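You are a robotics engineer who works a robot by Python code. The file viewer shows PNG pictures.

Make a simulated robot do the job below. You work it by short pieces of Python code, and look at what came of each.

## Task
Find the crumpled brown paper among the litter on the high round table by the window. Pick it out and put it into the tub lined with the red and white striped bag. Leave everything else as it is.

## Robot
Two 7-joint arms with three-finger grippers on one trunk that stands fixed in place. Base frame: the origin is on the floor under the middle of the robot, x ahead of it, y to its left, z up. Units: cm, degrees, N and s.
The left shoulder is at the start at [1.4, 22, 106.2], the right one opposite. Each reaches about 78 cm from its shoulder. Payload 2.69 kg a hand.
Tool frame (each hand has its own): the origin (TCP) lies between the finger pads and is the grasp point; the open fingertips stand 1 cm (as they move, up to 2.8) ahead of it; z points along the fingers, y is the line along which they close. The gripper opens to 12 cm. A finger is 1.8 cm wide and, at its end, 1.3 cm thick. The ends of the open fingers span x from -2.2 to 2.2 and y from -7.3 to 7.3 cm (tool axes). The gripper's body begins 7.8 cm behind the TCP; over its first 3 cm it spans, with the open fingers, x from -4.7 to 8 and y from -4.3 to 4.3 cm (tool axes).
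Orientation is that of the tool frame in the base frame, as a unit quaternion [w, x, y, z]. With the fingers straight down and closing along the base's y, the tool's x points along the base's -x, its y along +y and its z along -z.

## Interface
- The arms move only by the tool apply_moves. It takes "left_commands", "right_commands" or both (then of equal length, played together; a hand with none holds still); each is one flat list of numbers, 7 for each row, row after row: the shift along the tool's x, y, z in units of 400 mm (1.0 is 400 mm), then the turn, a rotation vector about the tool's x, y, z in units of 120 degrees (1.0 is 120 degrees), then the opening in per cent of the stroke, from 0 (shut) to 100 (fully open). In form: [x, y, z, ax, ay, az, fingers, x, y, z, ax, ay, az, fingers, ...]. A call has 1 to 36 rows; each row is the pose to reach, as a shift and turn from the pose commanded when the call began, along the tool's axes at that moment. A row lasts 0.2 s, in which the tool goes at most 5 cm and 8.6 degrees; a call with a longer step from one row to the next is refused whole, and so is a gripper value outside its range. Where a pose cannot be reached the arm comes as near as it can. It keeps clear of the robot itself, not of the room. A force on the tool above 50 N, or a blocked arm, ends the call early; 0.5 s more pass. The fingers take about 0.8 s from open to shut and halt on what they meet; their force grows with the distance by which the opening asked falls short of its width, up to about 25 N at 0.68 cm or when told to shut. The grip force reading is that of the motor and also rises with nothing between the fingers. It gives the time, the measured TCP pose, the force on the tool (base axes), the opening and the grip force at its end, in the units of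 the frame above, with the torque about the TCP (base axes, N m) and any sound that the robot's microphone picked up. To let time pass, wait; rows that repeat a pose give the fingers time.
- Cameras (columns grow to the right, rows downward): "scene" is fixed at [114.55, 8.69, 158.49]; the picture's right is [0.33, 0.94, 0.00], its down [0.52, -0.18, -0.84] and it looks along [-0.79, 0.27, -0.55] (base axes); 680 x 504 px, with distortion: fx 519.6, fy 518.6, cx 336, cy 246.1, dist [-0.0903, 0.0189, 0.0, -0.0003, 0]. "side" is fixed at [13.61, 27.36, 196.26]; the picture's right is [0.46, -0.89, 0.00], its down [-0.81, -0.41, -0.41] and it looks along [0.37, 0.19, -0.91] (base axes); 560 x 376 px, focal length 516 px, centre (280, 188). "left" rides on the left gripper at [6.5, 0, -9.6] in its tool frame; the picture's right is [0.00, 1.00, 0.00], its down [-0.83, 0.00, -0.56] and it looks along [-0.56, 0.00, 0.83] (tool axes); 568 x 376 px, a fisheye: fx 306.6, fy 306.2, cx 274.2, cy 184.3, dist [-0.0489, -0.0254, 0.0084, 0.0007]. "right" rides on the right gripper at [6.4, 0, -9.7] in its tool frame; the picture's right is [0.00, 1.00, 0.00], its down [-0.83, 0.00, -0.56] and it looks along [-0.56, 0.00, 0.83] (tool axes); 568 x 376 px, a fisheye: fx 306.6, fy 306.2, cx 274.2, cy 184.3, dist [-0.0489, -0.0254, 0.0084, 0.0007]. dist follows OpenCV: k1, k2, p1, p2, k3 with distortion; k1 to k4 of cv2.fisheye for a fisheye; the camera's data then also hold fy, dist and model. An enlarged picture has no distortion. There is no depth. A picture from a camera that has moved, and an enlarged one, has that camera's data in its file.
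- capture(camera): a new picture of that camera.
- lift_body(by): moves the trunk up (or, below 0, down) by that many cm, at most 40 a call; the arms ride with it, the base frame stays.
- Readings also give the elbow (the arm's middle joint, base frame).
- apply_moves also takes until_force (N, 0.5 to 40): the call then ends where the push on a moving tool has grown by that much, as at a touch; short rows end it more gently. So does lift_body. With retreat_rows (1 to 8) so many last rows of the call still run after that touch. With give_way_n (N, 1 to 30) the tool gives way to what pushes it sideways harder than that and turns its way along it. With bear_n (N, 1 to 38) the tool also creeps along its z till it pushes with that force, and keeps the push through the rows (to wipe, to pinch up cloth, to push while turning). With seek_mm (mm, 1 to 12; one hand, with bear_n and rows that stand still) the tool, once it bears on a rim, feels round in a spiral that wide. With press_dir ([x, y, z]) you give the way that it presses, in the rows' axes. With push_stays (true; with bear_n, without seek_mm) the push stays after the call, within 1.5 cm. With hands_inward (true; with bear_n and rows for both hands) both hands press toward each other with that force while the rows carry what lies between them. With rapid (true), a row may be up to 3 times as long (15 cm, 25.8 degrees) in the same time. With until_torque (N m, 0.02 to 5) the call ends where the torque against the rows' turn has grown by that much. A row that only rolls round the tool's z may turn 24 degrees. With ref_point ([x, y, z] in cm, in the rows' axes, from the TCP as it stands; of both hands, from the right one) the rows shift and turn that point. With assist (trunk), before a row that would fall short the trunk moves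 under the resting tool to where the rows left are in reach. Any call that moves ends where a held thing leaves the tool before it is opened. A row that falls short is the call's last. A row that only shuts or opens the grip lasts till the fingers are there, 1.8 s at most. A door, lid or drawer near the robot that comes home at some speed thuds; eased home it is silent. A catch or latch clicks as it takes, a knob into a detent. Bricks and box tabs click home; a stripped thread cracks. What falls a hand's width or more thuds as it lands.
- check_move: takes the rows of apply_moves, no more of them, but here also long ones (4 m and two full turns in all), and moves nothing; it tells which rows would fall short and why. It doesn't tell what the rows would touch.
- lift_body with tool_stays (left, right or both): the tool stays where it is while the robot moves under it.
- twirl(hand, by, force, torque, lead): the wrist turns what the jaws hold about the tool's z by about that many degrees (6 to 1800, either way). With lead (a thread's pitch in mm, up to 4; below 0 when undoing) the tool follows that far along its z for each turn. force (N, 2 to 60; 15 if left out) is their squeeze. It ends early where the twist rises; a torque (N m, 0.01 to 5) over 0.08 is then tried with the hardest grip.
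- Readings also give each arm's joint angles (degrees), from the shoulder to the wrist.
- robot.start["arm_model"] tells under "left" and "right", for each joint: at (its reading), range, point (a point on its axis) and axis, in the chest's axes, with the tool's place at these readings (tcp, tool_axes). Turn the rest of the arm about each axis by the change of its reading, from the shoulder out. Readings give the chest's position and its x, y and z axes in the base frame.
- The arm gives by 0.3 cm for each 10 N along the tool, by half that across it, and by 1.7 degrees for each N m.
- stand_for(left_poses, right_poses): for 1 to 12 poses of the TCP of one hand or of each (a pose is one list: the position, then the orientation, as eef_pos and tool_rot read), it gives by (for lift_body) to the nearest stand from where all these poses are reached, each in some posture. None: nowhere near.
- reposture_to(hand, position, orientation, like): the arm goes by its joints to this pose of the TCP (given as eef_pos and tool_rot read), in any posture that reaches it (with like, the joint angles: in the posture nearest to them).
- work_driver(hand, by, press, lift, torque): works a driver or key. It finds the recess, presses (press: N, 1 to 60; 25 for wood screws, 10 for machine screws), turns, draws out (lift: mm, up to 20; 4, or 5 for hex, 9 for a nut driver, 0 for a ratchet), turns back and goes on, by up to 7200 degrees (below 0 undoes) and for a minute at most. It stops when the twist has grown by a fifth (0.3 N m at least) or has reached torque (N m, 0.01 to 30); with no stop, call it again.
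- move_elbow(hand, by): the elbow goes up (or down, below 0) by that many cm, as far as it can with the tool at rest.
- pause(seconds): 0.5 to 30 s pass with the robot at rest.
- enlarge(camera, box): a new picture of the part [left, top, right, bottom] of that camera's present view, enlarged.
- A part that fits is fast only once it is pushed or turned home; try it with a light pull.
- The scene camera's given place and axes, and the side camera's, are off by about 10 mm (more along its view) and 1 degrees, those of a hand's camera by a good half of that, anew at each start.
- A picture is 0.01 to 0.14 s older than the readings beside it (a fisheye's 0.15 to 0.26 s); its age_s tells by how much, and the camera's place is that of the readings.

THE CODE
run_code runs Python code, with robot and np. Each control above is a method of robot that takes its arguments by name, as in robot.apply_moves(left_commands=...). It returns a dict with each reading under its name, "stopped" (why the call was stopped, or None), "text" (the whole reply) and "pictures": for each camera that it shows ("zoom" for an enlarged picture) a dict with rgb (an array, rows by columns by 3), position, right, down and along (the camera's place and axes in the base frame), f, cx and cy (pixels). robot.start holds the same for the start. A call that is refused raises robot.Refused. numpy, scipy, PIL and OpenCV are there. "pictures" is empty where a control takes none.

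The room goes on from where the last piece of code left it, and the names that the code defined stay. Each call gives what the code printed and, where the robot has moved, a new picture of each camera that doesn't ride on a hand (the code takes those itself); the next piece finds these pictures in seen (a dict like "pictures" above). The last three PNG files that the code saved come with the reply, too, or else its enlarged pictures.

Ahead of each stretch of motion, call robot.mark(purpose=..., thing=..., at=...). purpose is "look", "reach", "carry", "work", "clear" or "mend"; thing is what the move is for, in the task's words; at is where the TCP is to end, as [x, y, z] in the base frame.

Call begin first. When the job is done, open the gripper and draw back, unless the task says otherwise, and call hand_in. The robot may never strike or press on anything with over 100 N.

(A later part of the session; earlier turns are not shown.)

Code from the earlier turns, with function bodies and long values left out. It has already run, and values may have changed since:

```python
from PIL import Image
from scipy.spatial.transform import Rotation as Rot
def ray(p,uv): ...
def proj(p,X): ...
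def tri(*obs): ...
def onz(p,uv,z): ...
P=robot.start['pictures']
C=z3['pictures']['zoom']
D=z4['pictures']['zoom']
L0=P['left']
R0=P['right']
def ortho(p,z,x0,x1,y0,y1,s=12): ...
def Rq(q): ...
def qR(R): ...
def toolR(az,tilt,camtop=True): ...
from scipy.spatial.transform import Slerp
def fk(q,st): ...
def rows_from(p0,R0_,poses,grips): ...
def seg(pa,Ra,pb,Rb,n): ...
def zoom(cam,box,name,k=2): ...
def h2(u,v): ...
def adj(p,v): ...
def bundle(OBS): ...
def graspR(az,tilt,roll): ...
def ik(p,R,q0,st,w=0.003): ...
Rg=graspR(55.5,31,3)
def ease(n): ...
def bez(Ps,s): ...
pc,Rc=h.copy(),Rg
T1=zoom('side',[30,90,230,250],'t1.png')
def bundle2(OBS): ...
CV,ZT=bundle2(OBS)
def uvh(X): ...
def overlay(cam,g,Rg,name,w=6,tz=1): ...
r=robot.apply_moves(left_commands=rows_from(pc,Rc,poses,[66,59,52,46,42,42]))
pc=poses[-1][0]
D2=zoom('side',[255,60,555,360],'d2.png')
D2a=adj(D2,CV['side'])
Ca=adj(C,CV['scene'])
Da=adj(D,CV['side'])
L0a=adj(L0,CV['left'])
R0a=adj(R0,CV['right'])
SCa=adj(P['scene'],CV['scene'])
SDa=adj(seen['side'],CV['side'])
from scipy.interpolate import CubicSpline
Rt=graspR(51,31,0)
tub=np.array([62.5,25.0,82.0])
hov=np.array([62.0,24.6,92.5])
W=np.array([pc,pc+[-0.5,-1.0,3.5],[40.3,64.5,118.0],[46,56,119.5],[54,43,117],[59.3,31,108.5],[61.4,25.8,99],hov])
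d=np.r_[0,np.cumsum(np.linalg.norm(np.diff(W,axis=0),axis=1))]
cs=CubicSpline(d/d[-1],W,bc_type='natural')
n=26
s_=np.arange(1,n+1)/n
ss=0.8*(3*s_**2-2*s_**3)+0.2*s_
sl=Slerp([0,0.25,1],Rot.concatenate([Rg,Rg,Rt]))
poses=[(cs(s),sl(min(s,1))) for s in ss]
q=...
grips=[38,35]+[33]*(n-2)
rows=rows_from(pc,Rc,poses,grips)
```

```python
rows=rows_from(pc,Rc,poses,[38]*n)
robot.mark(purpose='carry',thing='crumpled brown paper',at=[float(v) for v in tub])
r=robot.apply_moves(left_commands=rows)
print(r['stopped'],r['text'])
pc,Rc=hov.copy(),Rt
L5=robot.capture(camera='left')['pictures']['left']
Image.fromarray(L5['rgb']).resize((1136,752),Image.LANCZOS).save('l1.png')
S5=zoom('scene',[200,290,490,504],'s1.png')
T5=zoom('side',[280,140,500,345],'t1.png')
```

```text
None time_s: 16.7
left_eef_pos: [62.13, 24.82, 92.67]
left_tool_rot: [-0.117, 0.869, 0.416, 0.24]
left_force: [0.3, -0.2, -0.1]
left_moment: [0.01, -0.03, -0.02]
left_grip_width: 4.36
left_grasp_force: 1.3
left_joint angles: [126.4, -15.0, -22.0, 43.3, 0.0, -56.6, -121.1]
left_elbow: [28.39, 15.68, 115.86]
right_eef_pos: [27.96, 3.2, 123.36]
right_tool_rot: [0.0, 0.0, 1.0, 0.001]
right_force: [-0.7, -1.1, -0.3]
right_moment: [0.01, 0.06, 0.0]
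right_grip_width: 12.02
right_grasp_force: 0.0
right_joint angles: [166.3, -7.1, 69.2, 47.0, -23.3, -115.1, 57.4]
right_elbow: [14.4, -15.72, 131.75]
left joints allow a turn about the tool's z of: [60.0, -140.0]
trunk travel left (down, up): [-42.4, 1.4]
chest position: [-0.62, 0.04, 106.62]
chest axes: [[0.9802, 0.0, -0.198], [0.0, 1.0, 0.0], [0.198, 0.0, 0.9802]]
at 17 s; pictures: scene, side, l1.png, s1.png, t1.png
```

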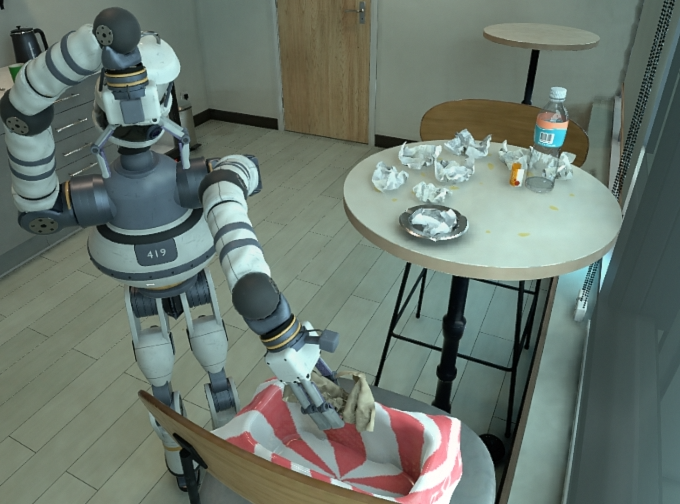

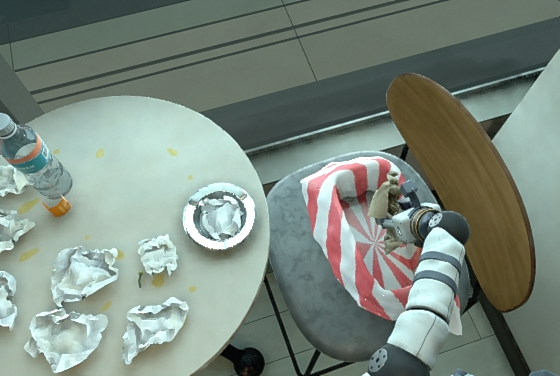

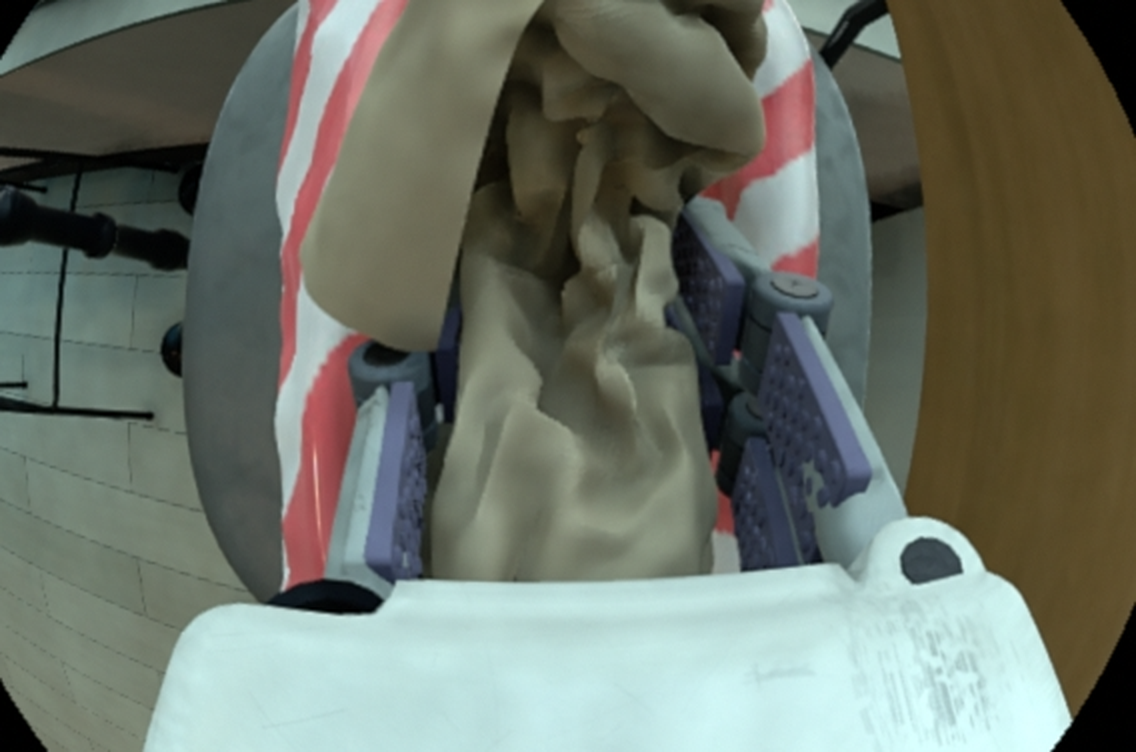

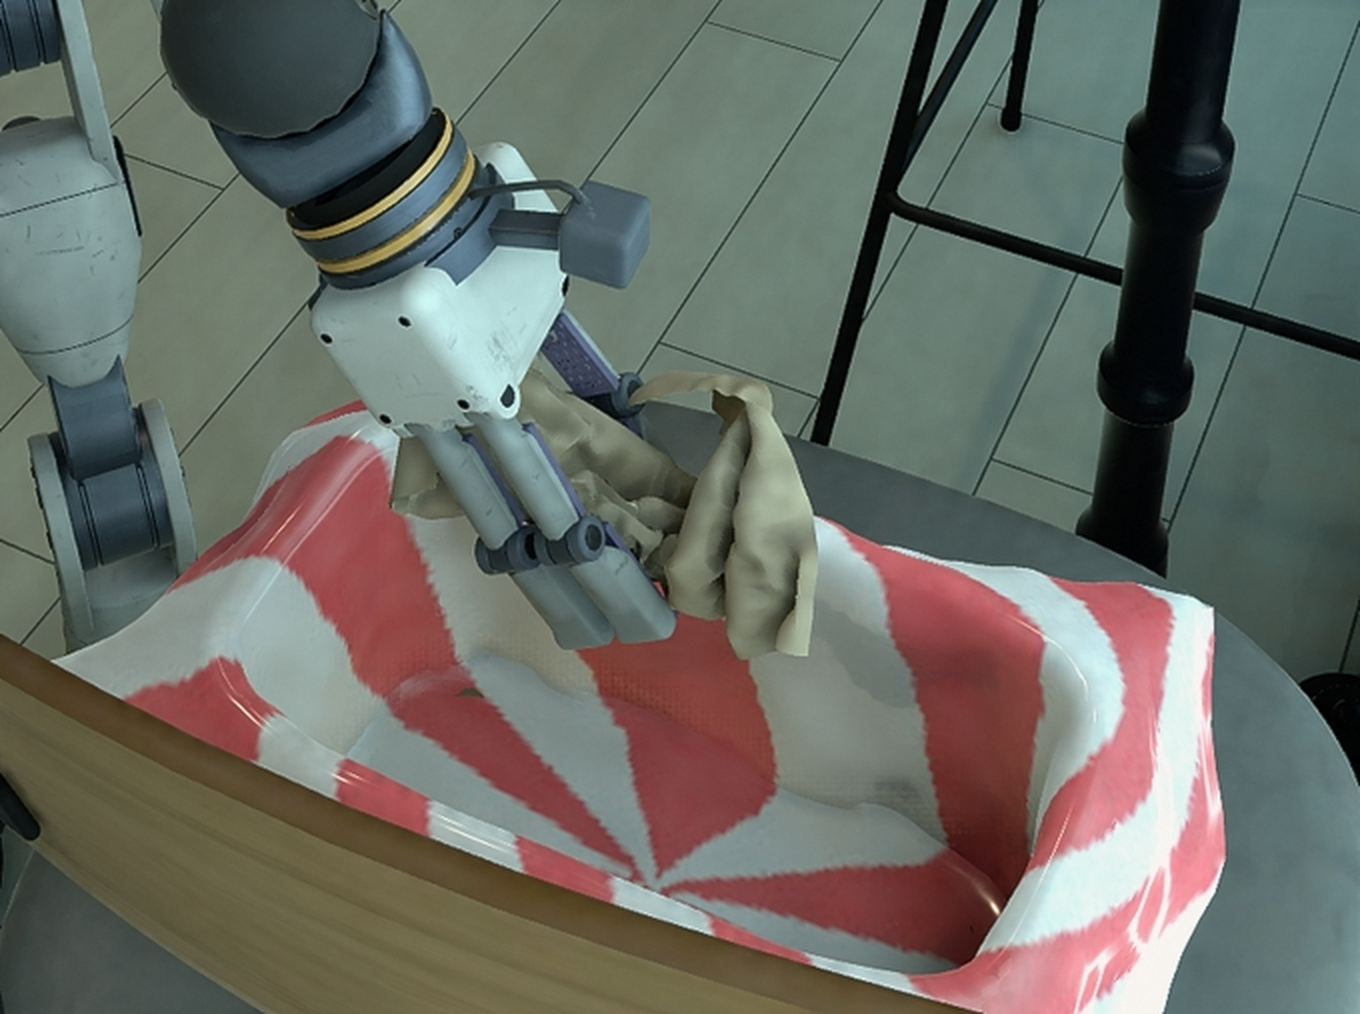

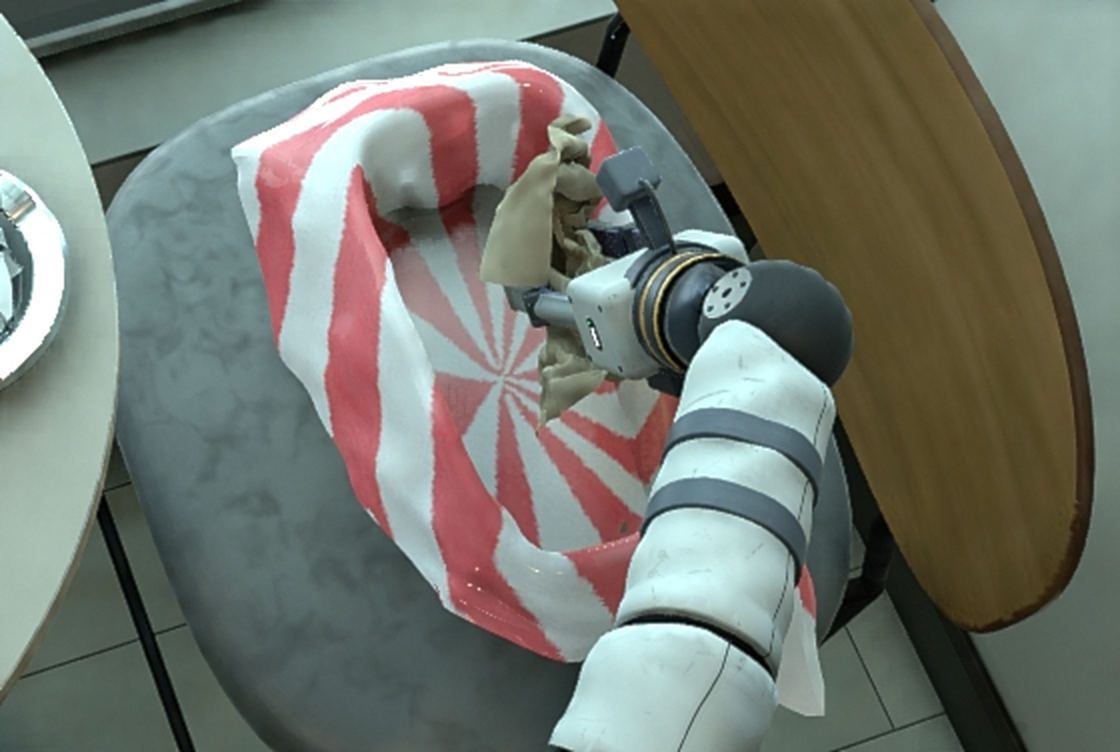

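```python
L5a=adj(L5,CV['left']);S5a=adj(S5,CV['scene']);T5a=adj(T5,CV['side'])
a=np.radians(46);TU=np.array([np.cos(a),np.sin(a),0]);TV=np.array([np.sin(a),-np.cos(a),0]);TO=np.array([62.8,25.4,0])
def tuv(X):d=np.array(X)-TO;return np.round([d@TU,d@TV,d[2]],1)
for z in (83,84,85):
    print(z,'right outer',[tuv(onz(L5a,h2(*uv),z)).tolist()[:2] for uv in[(817,260),(815,150),(812,65)]],'left top',[tuv(onz(L5a,h2(*uv),z)).tolist()[:2] for uv in[(316,480),(320,540)]])
    print('   side right outer',[tuv(onz(D2a,h2(*uv),z)).tolist()[:2] for uv in[(822,505),(790,425),(757,355),(725,288)]])
    print('   side left inner',[tuv(onz(T5a,h2(*uv),z)).tolist()[:2] for uv in[(502,507),(462,440),(435,375),(410,315),(388,255),(362,170)]])
    print('   scene right inner',[tuv(onz(S5a,h2(*uv),z)).tolist()[:2] for uv in[(345,760),(430,797),(520,837),(613,877),(712,914),(810,947),(915,973)]])
    print('   scene left highlight',[tuv(onz(Ca,uv,z)).tolist()[:2] for uv in[(260,195),(300,208),(335,218),(390,237),(460,262),(510,285)]])
    print('   ends',tuv(onz(T5a,h2(600,543),z)),tuv(onz(S5a,h2(1030,865),z)))
print(tuv(r['left_eef_pos']))
pm=np.array(r['left_eef_pos']);Rm=Rq(r['left_tool_rot'])
print(proj(S5a,[pm+Rm.apply([x,3.48,2.7]) for x in(-2.2,2.2)])*2)
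print('floor edges',[tuv(onz(S5a,h2(*uv),71.3)).tolist() for uv in[(470,660),(600,697),(778,787),(870,805),(1000,910)]],[tuv(onz(D2a,h2(*uv),71.3)).tolist() for uv in[(718,440),(745,500),(700,385),(610,343)]])
for nm,o in{'pflap':[(S5a,h2(628,403)),(T5a,h2(548,286))],'pcorner':[(S5a,h2(808,657)),(T5a,h2(590,125))]}.items():
    X,e=tri(*o);print(nm,tuv(X),e)
```

```text
83 right outer [[3.0, 9.8], [7.7, 9.7], [11.9, 9.8]] left top [[-7.5, -9.4], [-10.1, -9.3]]
   side right outer [[-12.0, 9.0], [-4.1, 9.7], [3.3, 9.8], [10.8, 9.9]]
   side left inner [[-10.6, -6.8], [-5.9, -7.5], [-1.5, -7.4], [2.7, -7.4], [7.0, -7.2], [13.2, -6.5]]
   scene right inner [[-9.0, 7.1], [-5.4, 7.1], [-1.7, 7.2], [1.9, 7.2], [5.6, 7.0], [9.1, 6.7], [12.6, 6.1]]
   scene left highlight [[-11.7, -9.5], [-7.9, -9.6], [-4.7, -9.9], [0.4, -9.9], [6.6, -9.9], [11.0, -9.4]]
   ends [-14.6  -2.1  83. ] [15.   0.8 83. ]
84 right outer [[2.8, 9.4], [7.3, 9.3], [11.3, 9.3]] left top [[-7.3, -9.0], [-9.7, -8.9]]
   side right outer [[-12.1, 8.6], [-4.3, 9.2], [3.0, 9.4], [10.4, 9.5]]
   side left inner [[-10.8, -7.1], [-6.2, -7.7], [-1.8, -7.7], [2.4, -7.6], [6.7, -7.4], [12.8, -6.8]]
   scene right inner [[-8.5, 7.6], [-5.0, 7.7], [-1.4, 7.7], [2.2, 7.8], [5.8, 7.6], [9.3, 7.3], [12.8, 6.7]]
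   scene left highlight [[-11.3, -8.7], [-7.5, -8.9], [-4.3, -9.1], [0.7, -9.1], [6.8, -9.1], [11.2, -8.6]]
   ends [-14.7  -2.4  84. ] [15.1  1.4 84. ]
85 right outer [[2.6, 8.9], [6.9, 8.8], [10.7, 8.9]] left top [[-7.0, -8.6], [-9.3, -8.5]]
   side right outer [[-12.3, 8.2], [-4.6, 8.8], [2.7, 9.0], [10.0, 9.1]]
   side left inner [[-11.0, -7.3], [-6.4, -8.0], [-2.0, -7.9], [2.1, -7.9], [6.3, -7.7], [12.4, -7.1]]
   scene right inner [[-8.1, 8.2], [-4.6, 8.2], [-1.1, 8.3], [2.5, 8.3], [6.1, 8.2], [9.5, 7.9], [12.9, 7.3]]
   scene left highlight [[-10.8, -8.0], [-7.0, -8.1], [-3.9, -8.3], [1.0, -8.3], [7.1, -8.3], [11.4, -7.8]]
   ends [-14.9  -2.7  85. ] [15.2  2.1 85. ]
[-0.9 -0.1 92.7]
[[578.38355975 648.68589527]
 [679.90892495 636.78032483]]
floor edges [[-11.6, -6.1, 71.3], [-5.6, -6.8, 71.3], [3.0, -5.9, 71.3], [6.8, -6.7, 71.3], [13.0, -4.5, 71.3]] [[-0.2, 6.8, 71.3], [-6.9, 6.7, 71.3], [5.9, 7.5, 71.3], [13.3, 0.6, 71.3]]
pflap [-1.9 -2.5 95.3] [0.1, 0.1]
pcorner [ 7.3  4.3 94.3] [0.41, 0.41]
at 17 s; pictures: none, as the robot has not moved
```

```python
T1a=adj(T1,CV['side'])
print('knuckles',uvh(onz(T1a,h2(378,517),118.6)),uvh(onz(T1a,h2(826,345),118.8)),uvh(onz(T1a,h2(793,278),120.1)))
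Rt2=graspR(53,31,0);tub=TO+TU*(-0.3)+TV*(-0.2)+[0,0,79.8]
sl=Slerp([0,1],Rot.concatenate([Rc,Rt2]))
poses=[(pc+(tub-pc)*s,sl(min(s,1))) for s in ease(8)]
rows=rows_from(pc,Rc,poses+[poses[-1]]*4,[38]*8+[50,62,74,84])
print(robot.check_move(left_commands=rows)['text'])
robot.mark(purpose='carry',thing='crumpled brown paper',at=[float(v) for v in tub])
r=robot.apply_moves(left_commands=rows)
print(r['stopped'],r['text'],tuv(r['left_eef_pos']))
pc,Rc=tub.copy(),Rt2
L6=robot.capture(camera='left')['pictures']['left']
Image.fromarray(L6['rgb']).resize((1136,752),Image.LANCZOS).save('l1.png')
S6=zoom('scene',[200,290,490,504],'s1.png')
T6=zoom('side',[280,140,500,345],'t1.png')
```

```text
knuckles [-5.06 -8.53 11.74] [-6.43  7.86 11.94] [-4.12  7.84 13.24]
every row is in reach
None time_s: 20.1
left_eef_pos: [62.2, 25.26, 79.89]
left_tool_rot: [-0.119, 0.863, 0.429, 0.239]
left_force: [-0.4, -0.4, -0.2]
left_mean force: [-0.05, -0.11, 0.14]
left_moment: [-0.01, 0.04, 0.0]
left_grip_width: 10.11
left_grasp_force: 0.0
left_joint angles: [109.9, -13.7, -24.3, 37.2, -2.6, -48.4, -112.6]
left_elbow: [30.02, 16.19, 108.02]
right_eef_pos: [27.97, 3.2, 123.35]
right_tool_rot: [0.0, 0.0, 1.0, 0.001]
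right_force: [0.7, -0.1, 0.5]
right_mean force: [-0.06, -0.03, -0.2]
right_moment: [0.02, -0.04, -0.02]
right_grip_width: 12.02
right_grasp_force: 0.1
right_joint angles: [166.3, -7.1, 69.2, 47.0, -23.3, -115.1, 57.4]
right_elbow: [14.55, -15.69, 131.66]
left joints allow a turn about the tool's z of: [70.0, -300.0]
trunk travel left (down, up): [-42.4, 1.4]
chest position: [-0.62, 0.04, 106.62]
chest axes: [[0.9802, 0.0, -0.198], [0.0, 1.0, 0.0], [0.198, 0.0, 0.9802]] [-0.5 -0.3 79.9]
at 20 s; pictures: scene, side, l1.png, s1.png, t1.png
```

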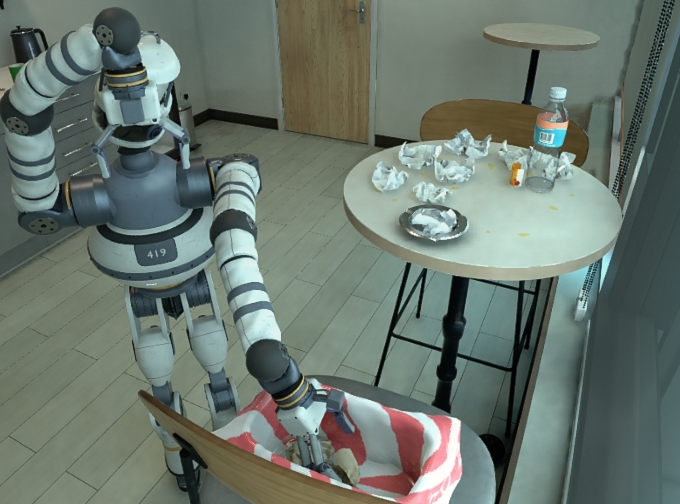

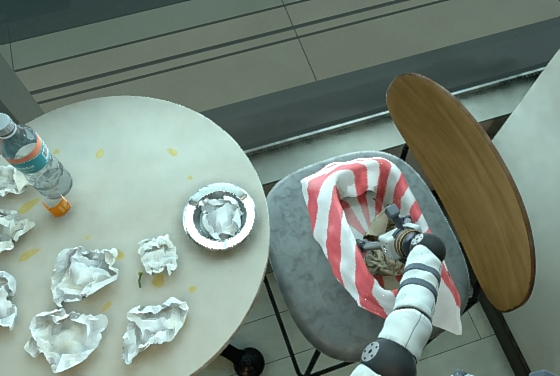

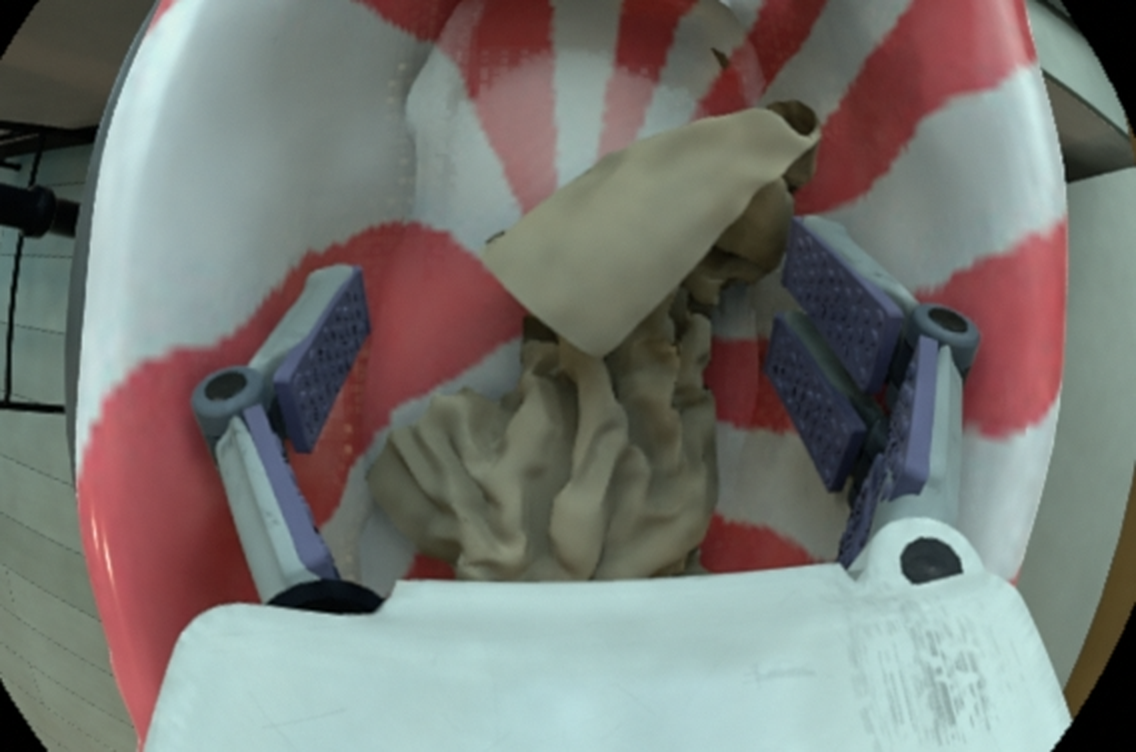

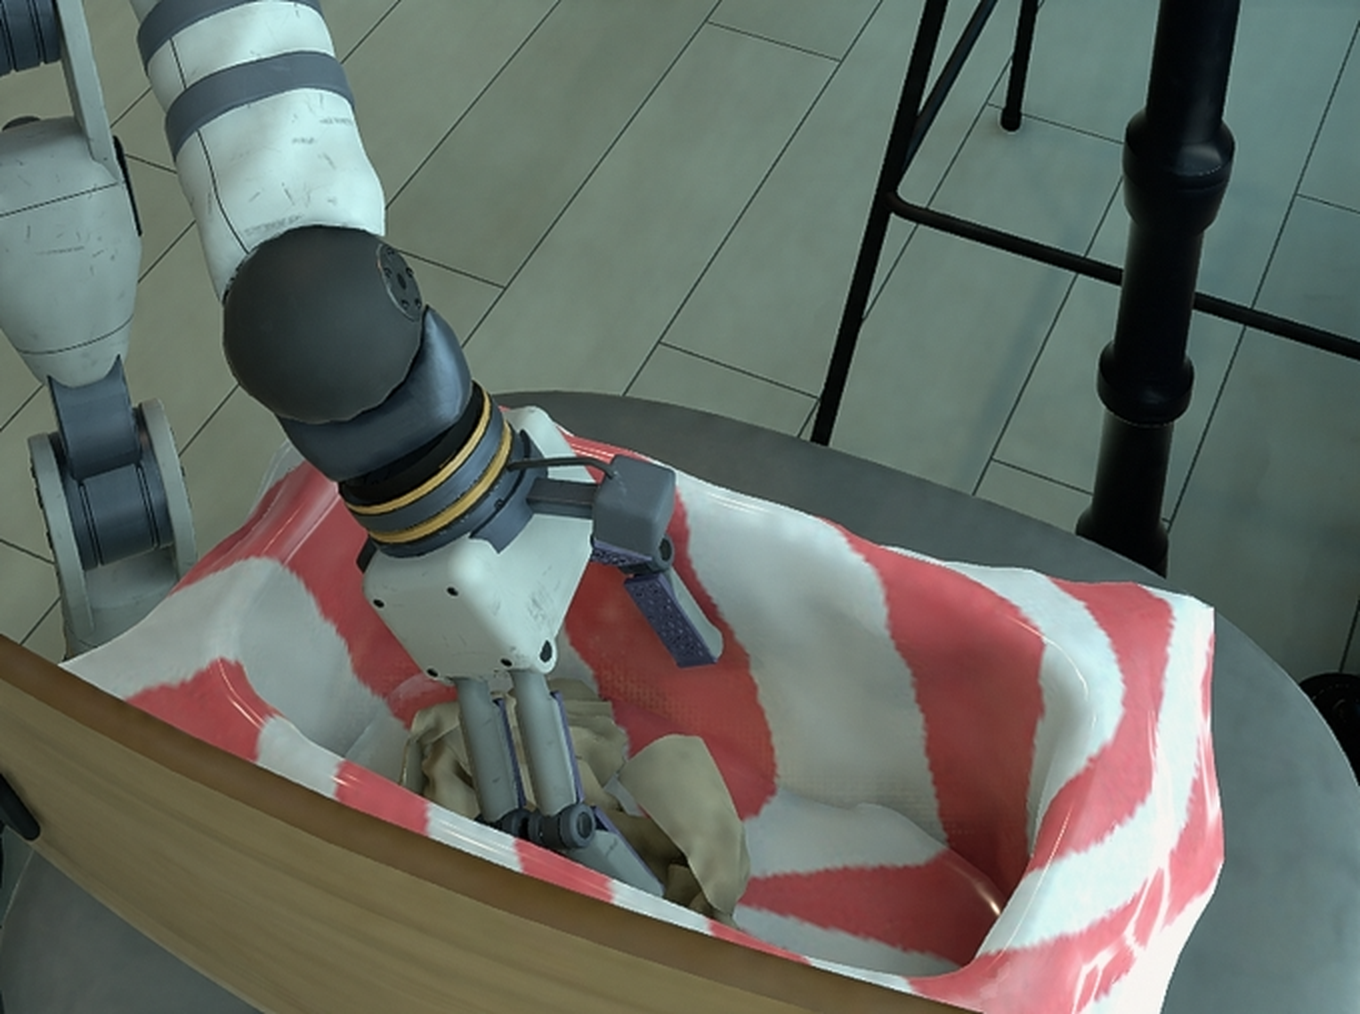

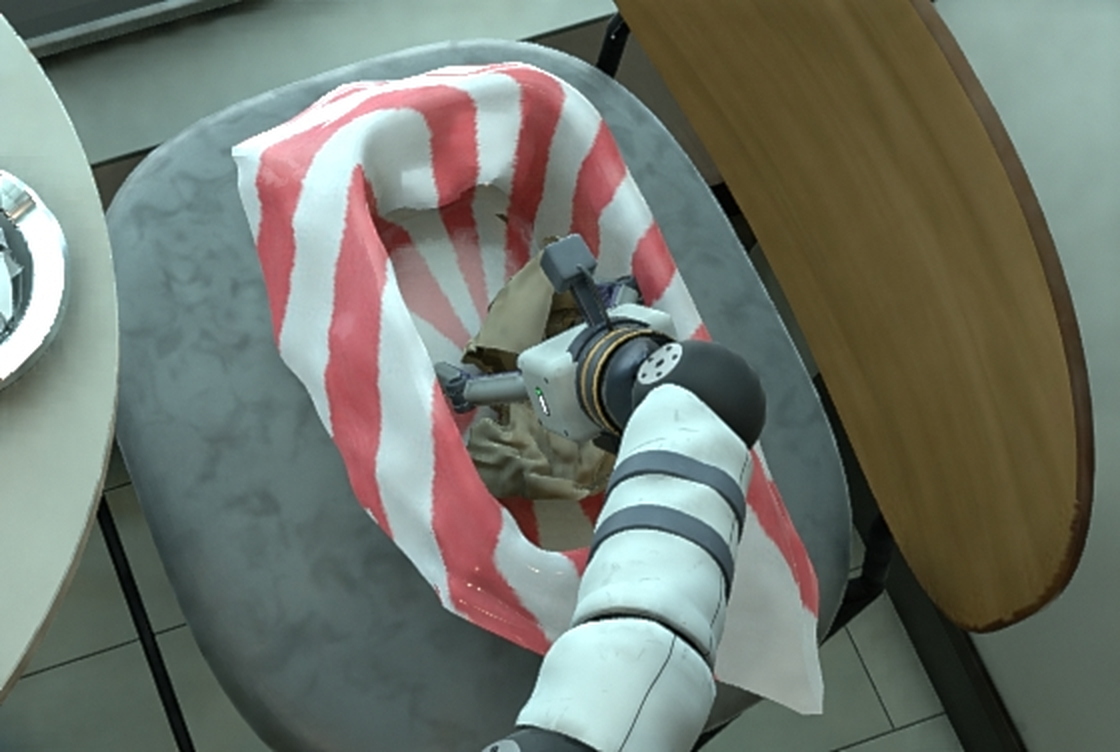

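```python
end=np.array([59.5,27.0,104.0])
poses=[(bez([pc,pc-TU*1.5+[0,0,9],pc-TU*1.5+[0,0,18],end],s),Rc) for s in ease(10)]
grips=[84 if p[2]<90 else 100 for p,_ in poses]
print([tuv(p).tolist() for p,_ in poses])
rows=rows_from(pc,Rc,poses,grips)
c=robot.check_move(left_commands=rows)['text'];print(c)
if 'every row' in c:
    robot.mark(purpose='clear',thing='crumpled brown paper',at=[float(v) for v in end])
    r=robot.apply_moves(left_commands=rows)
    print(r['stopped'],r['text'])
    L7=robot.capture(camera='left')['pictures']['left']
    Image.fromarray(L7['rgb']).resize((1136,752),Image.LANCZOS).save('l1.png')
    S7=zoom('scene',[200,290,490,504],'s1.png')
    I7=zoom('scene',[340,80,630,295],'i.png')
```

```text
[[-0.6, -0.2, 81.4], [-0.9, -0.2, 83.8], [-1.2, -0.3, 86.6], [-1.4, -0.4, 89.7], [-1.5, -0.6, 92.9], [-1.6, -1.0, 96.0], [-1.5, -1.6, 98.8], [-1.4, -2.2, 101.1], [-1.3, -2.9, 102.8], [-1.1, -3.5, 104.0]]
every row is in reach
None time_s: 23.0
left_eef_pos: [59.31, 26.99, 104.34]
left_tool_rot: [-0.119, 0.862, 0.431, 0.238]
left_force: [0.2, 0.3, 0.3]
left_moment: [-0.03, 0.0, 0.02]
left_grip_width: 11.96
left_grasp_force: 0.0
left_joint angles: [140.7, -6.5, -4.7, 44.0, -18.9, -68.7, -119.3]
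left_elbow: [25.52, 18.87, 122.59]
right_eef_pos: [27.97, 3.2, 123.34]
right_tool_rot: [0.0, 0.0, 1.0, 0.001]
right_force: [0.8, -0.4, -0.5]
right_moment: [-0.02, -0.01, -0.02]
right_grip_width: 12.02
right_grasp_force: 0.1
right_joint angles: [166.1, -7.0, 69.1, 47.1, -23.3, -115.0, 57.4]
right_elbow: [14.55, -15.69, 131.66]
left joints allow a turn about the tool's z of: [60.0, -100.0]
trunk travel left (down, up): [-42.4, 1.4]
chest position: [-0.66, 0.04, 106.66]
chest axes: [[0.9806, 0.0, -0.1961], [0.0, 1.0, 0.0], [0.1961, 0.0, 0.9806]]
at 23 s; pictures: scene, side, l1.png, s1.png, i.png
```

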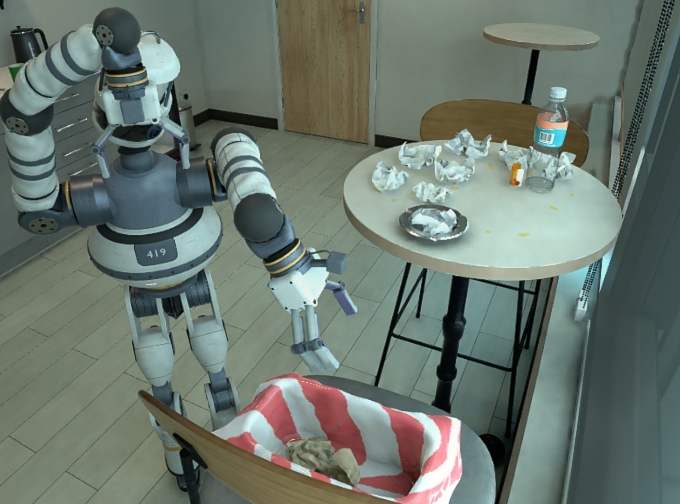

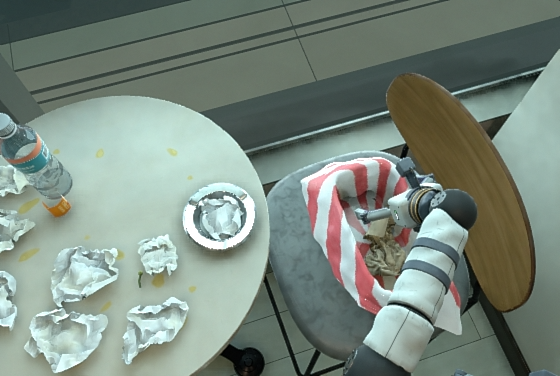

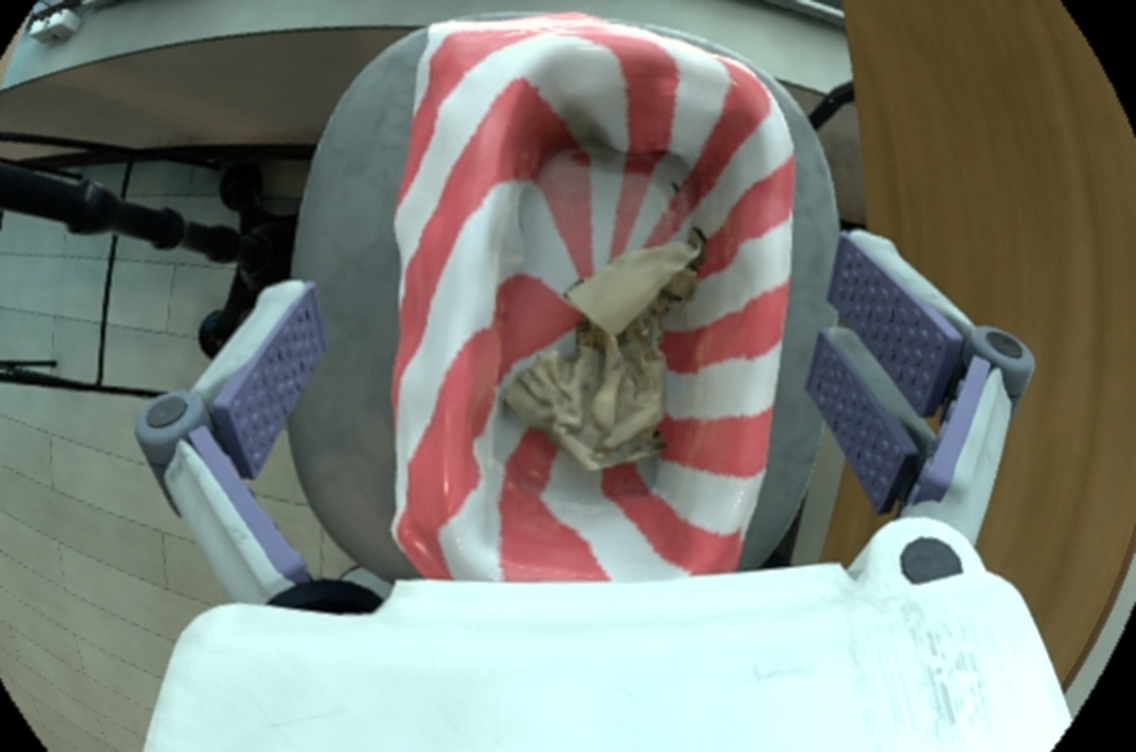

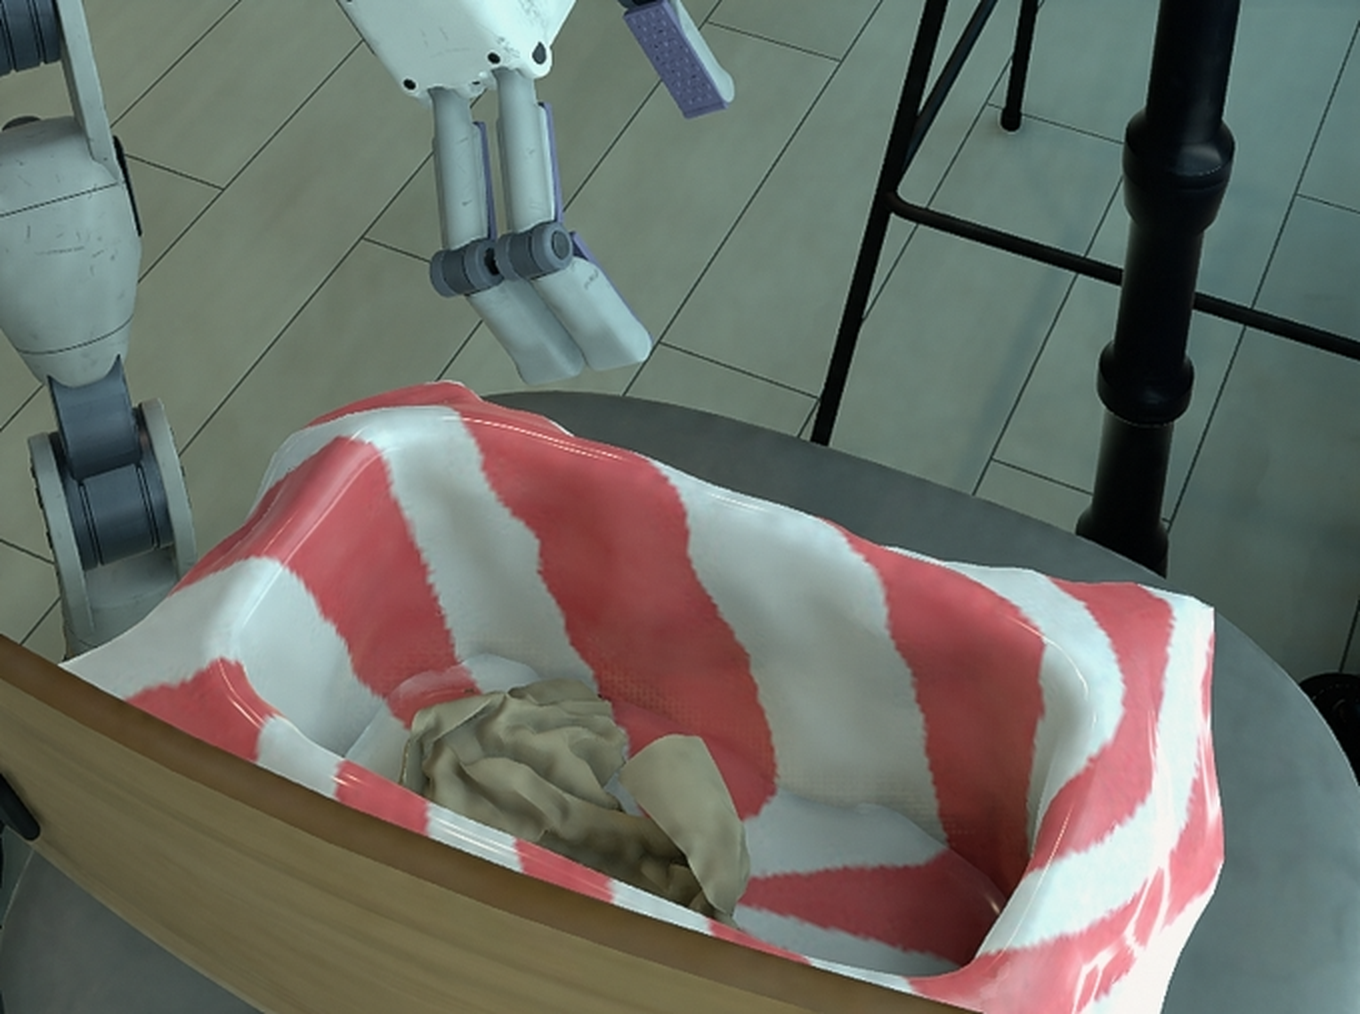

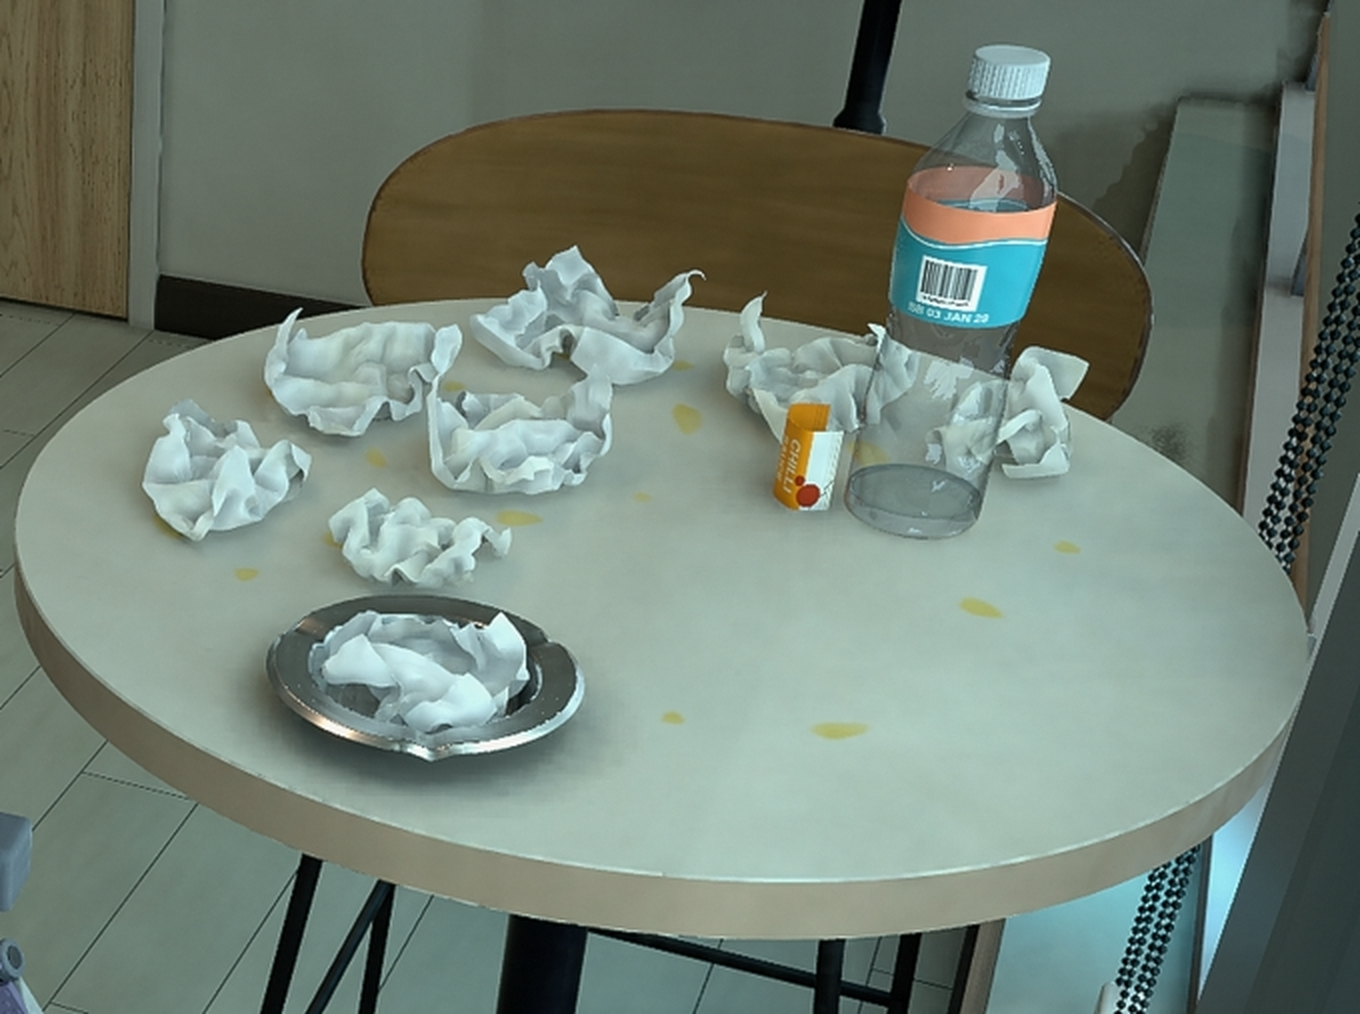

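Request:
hand_in()

```text
Handed in.
```

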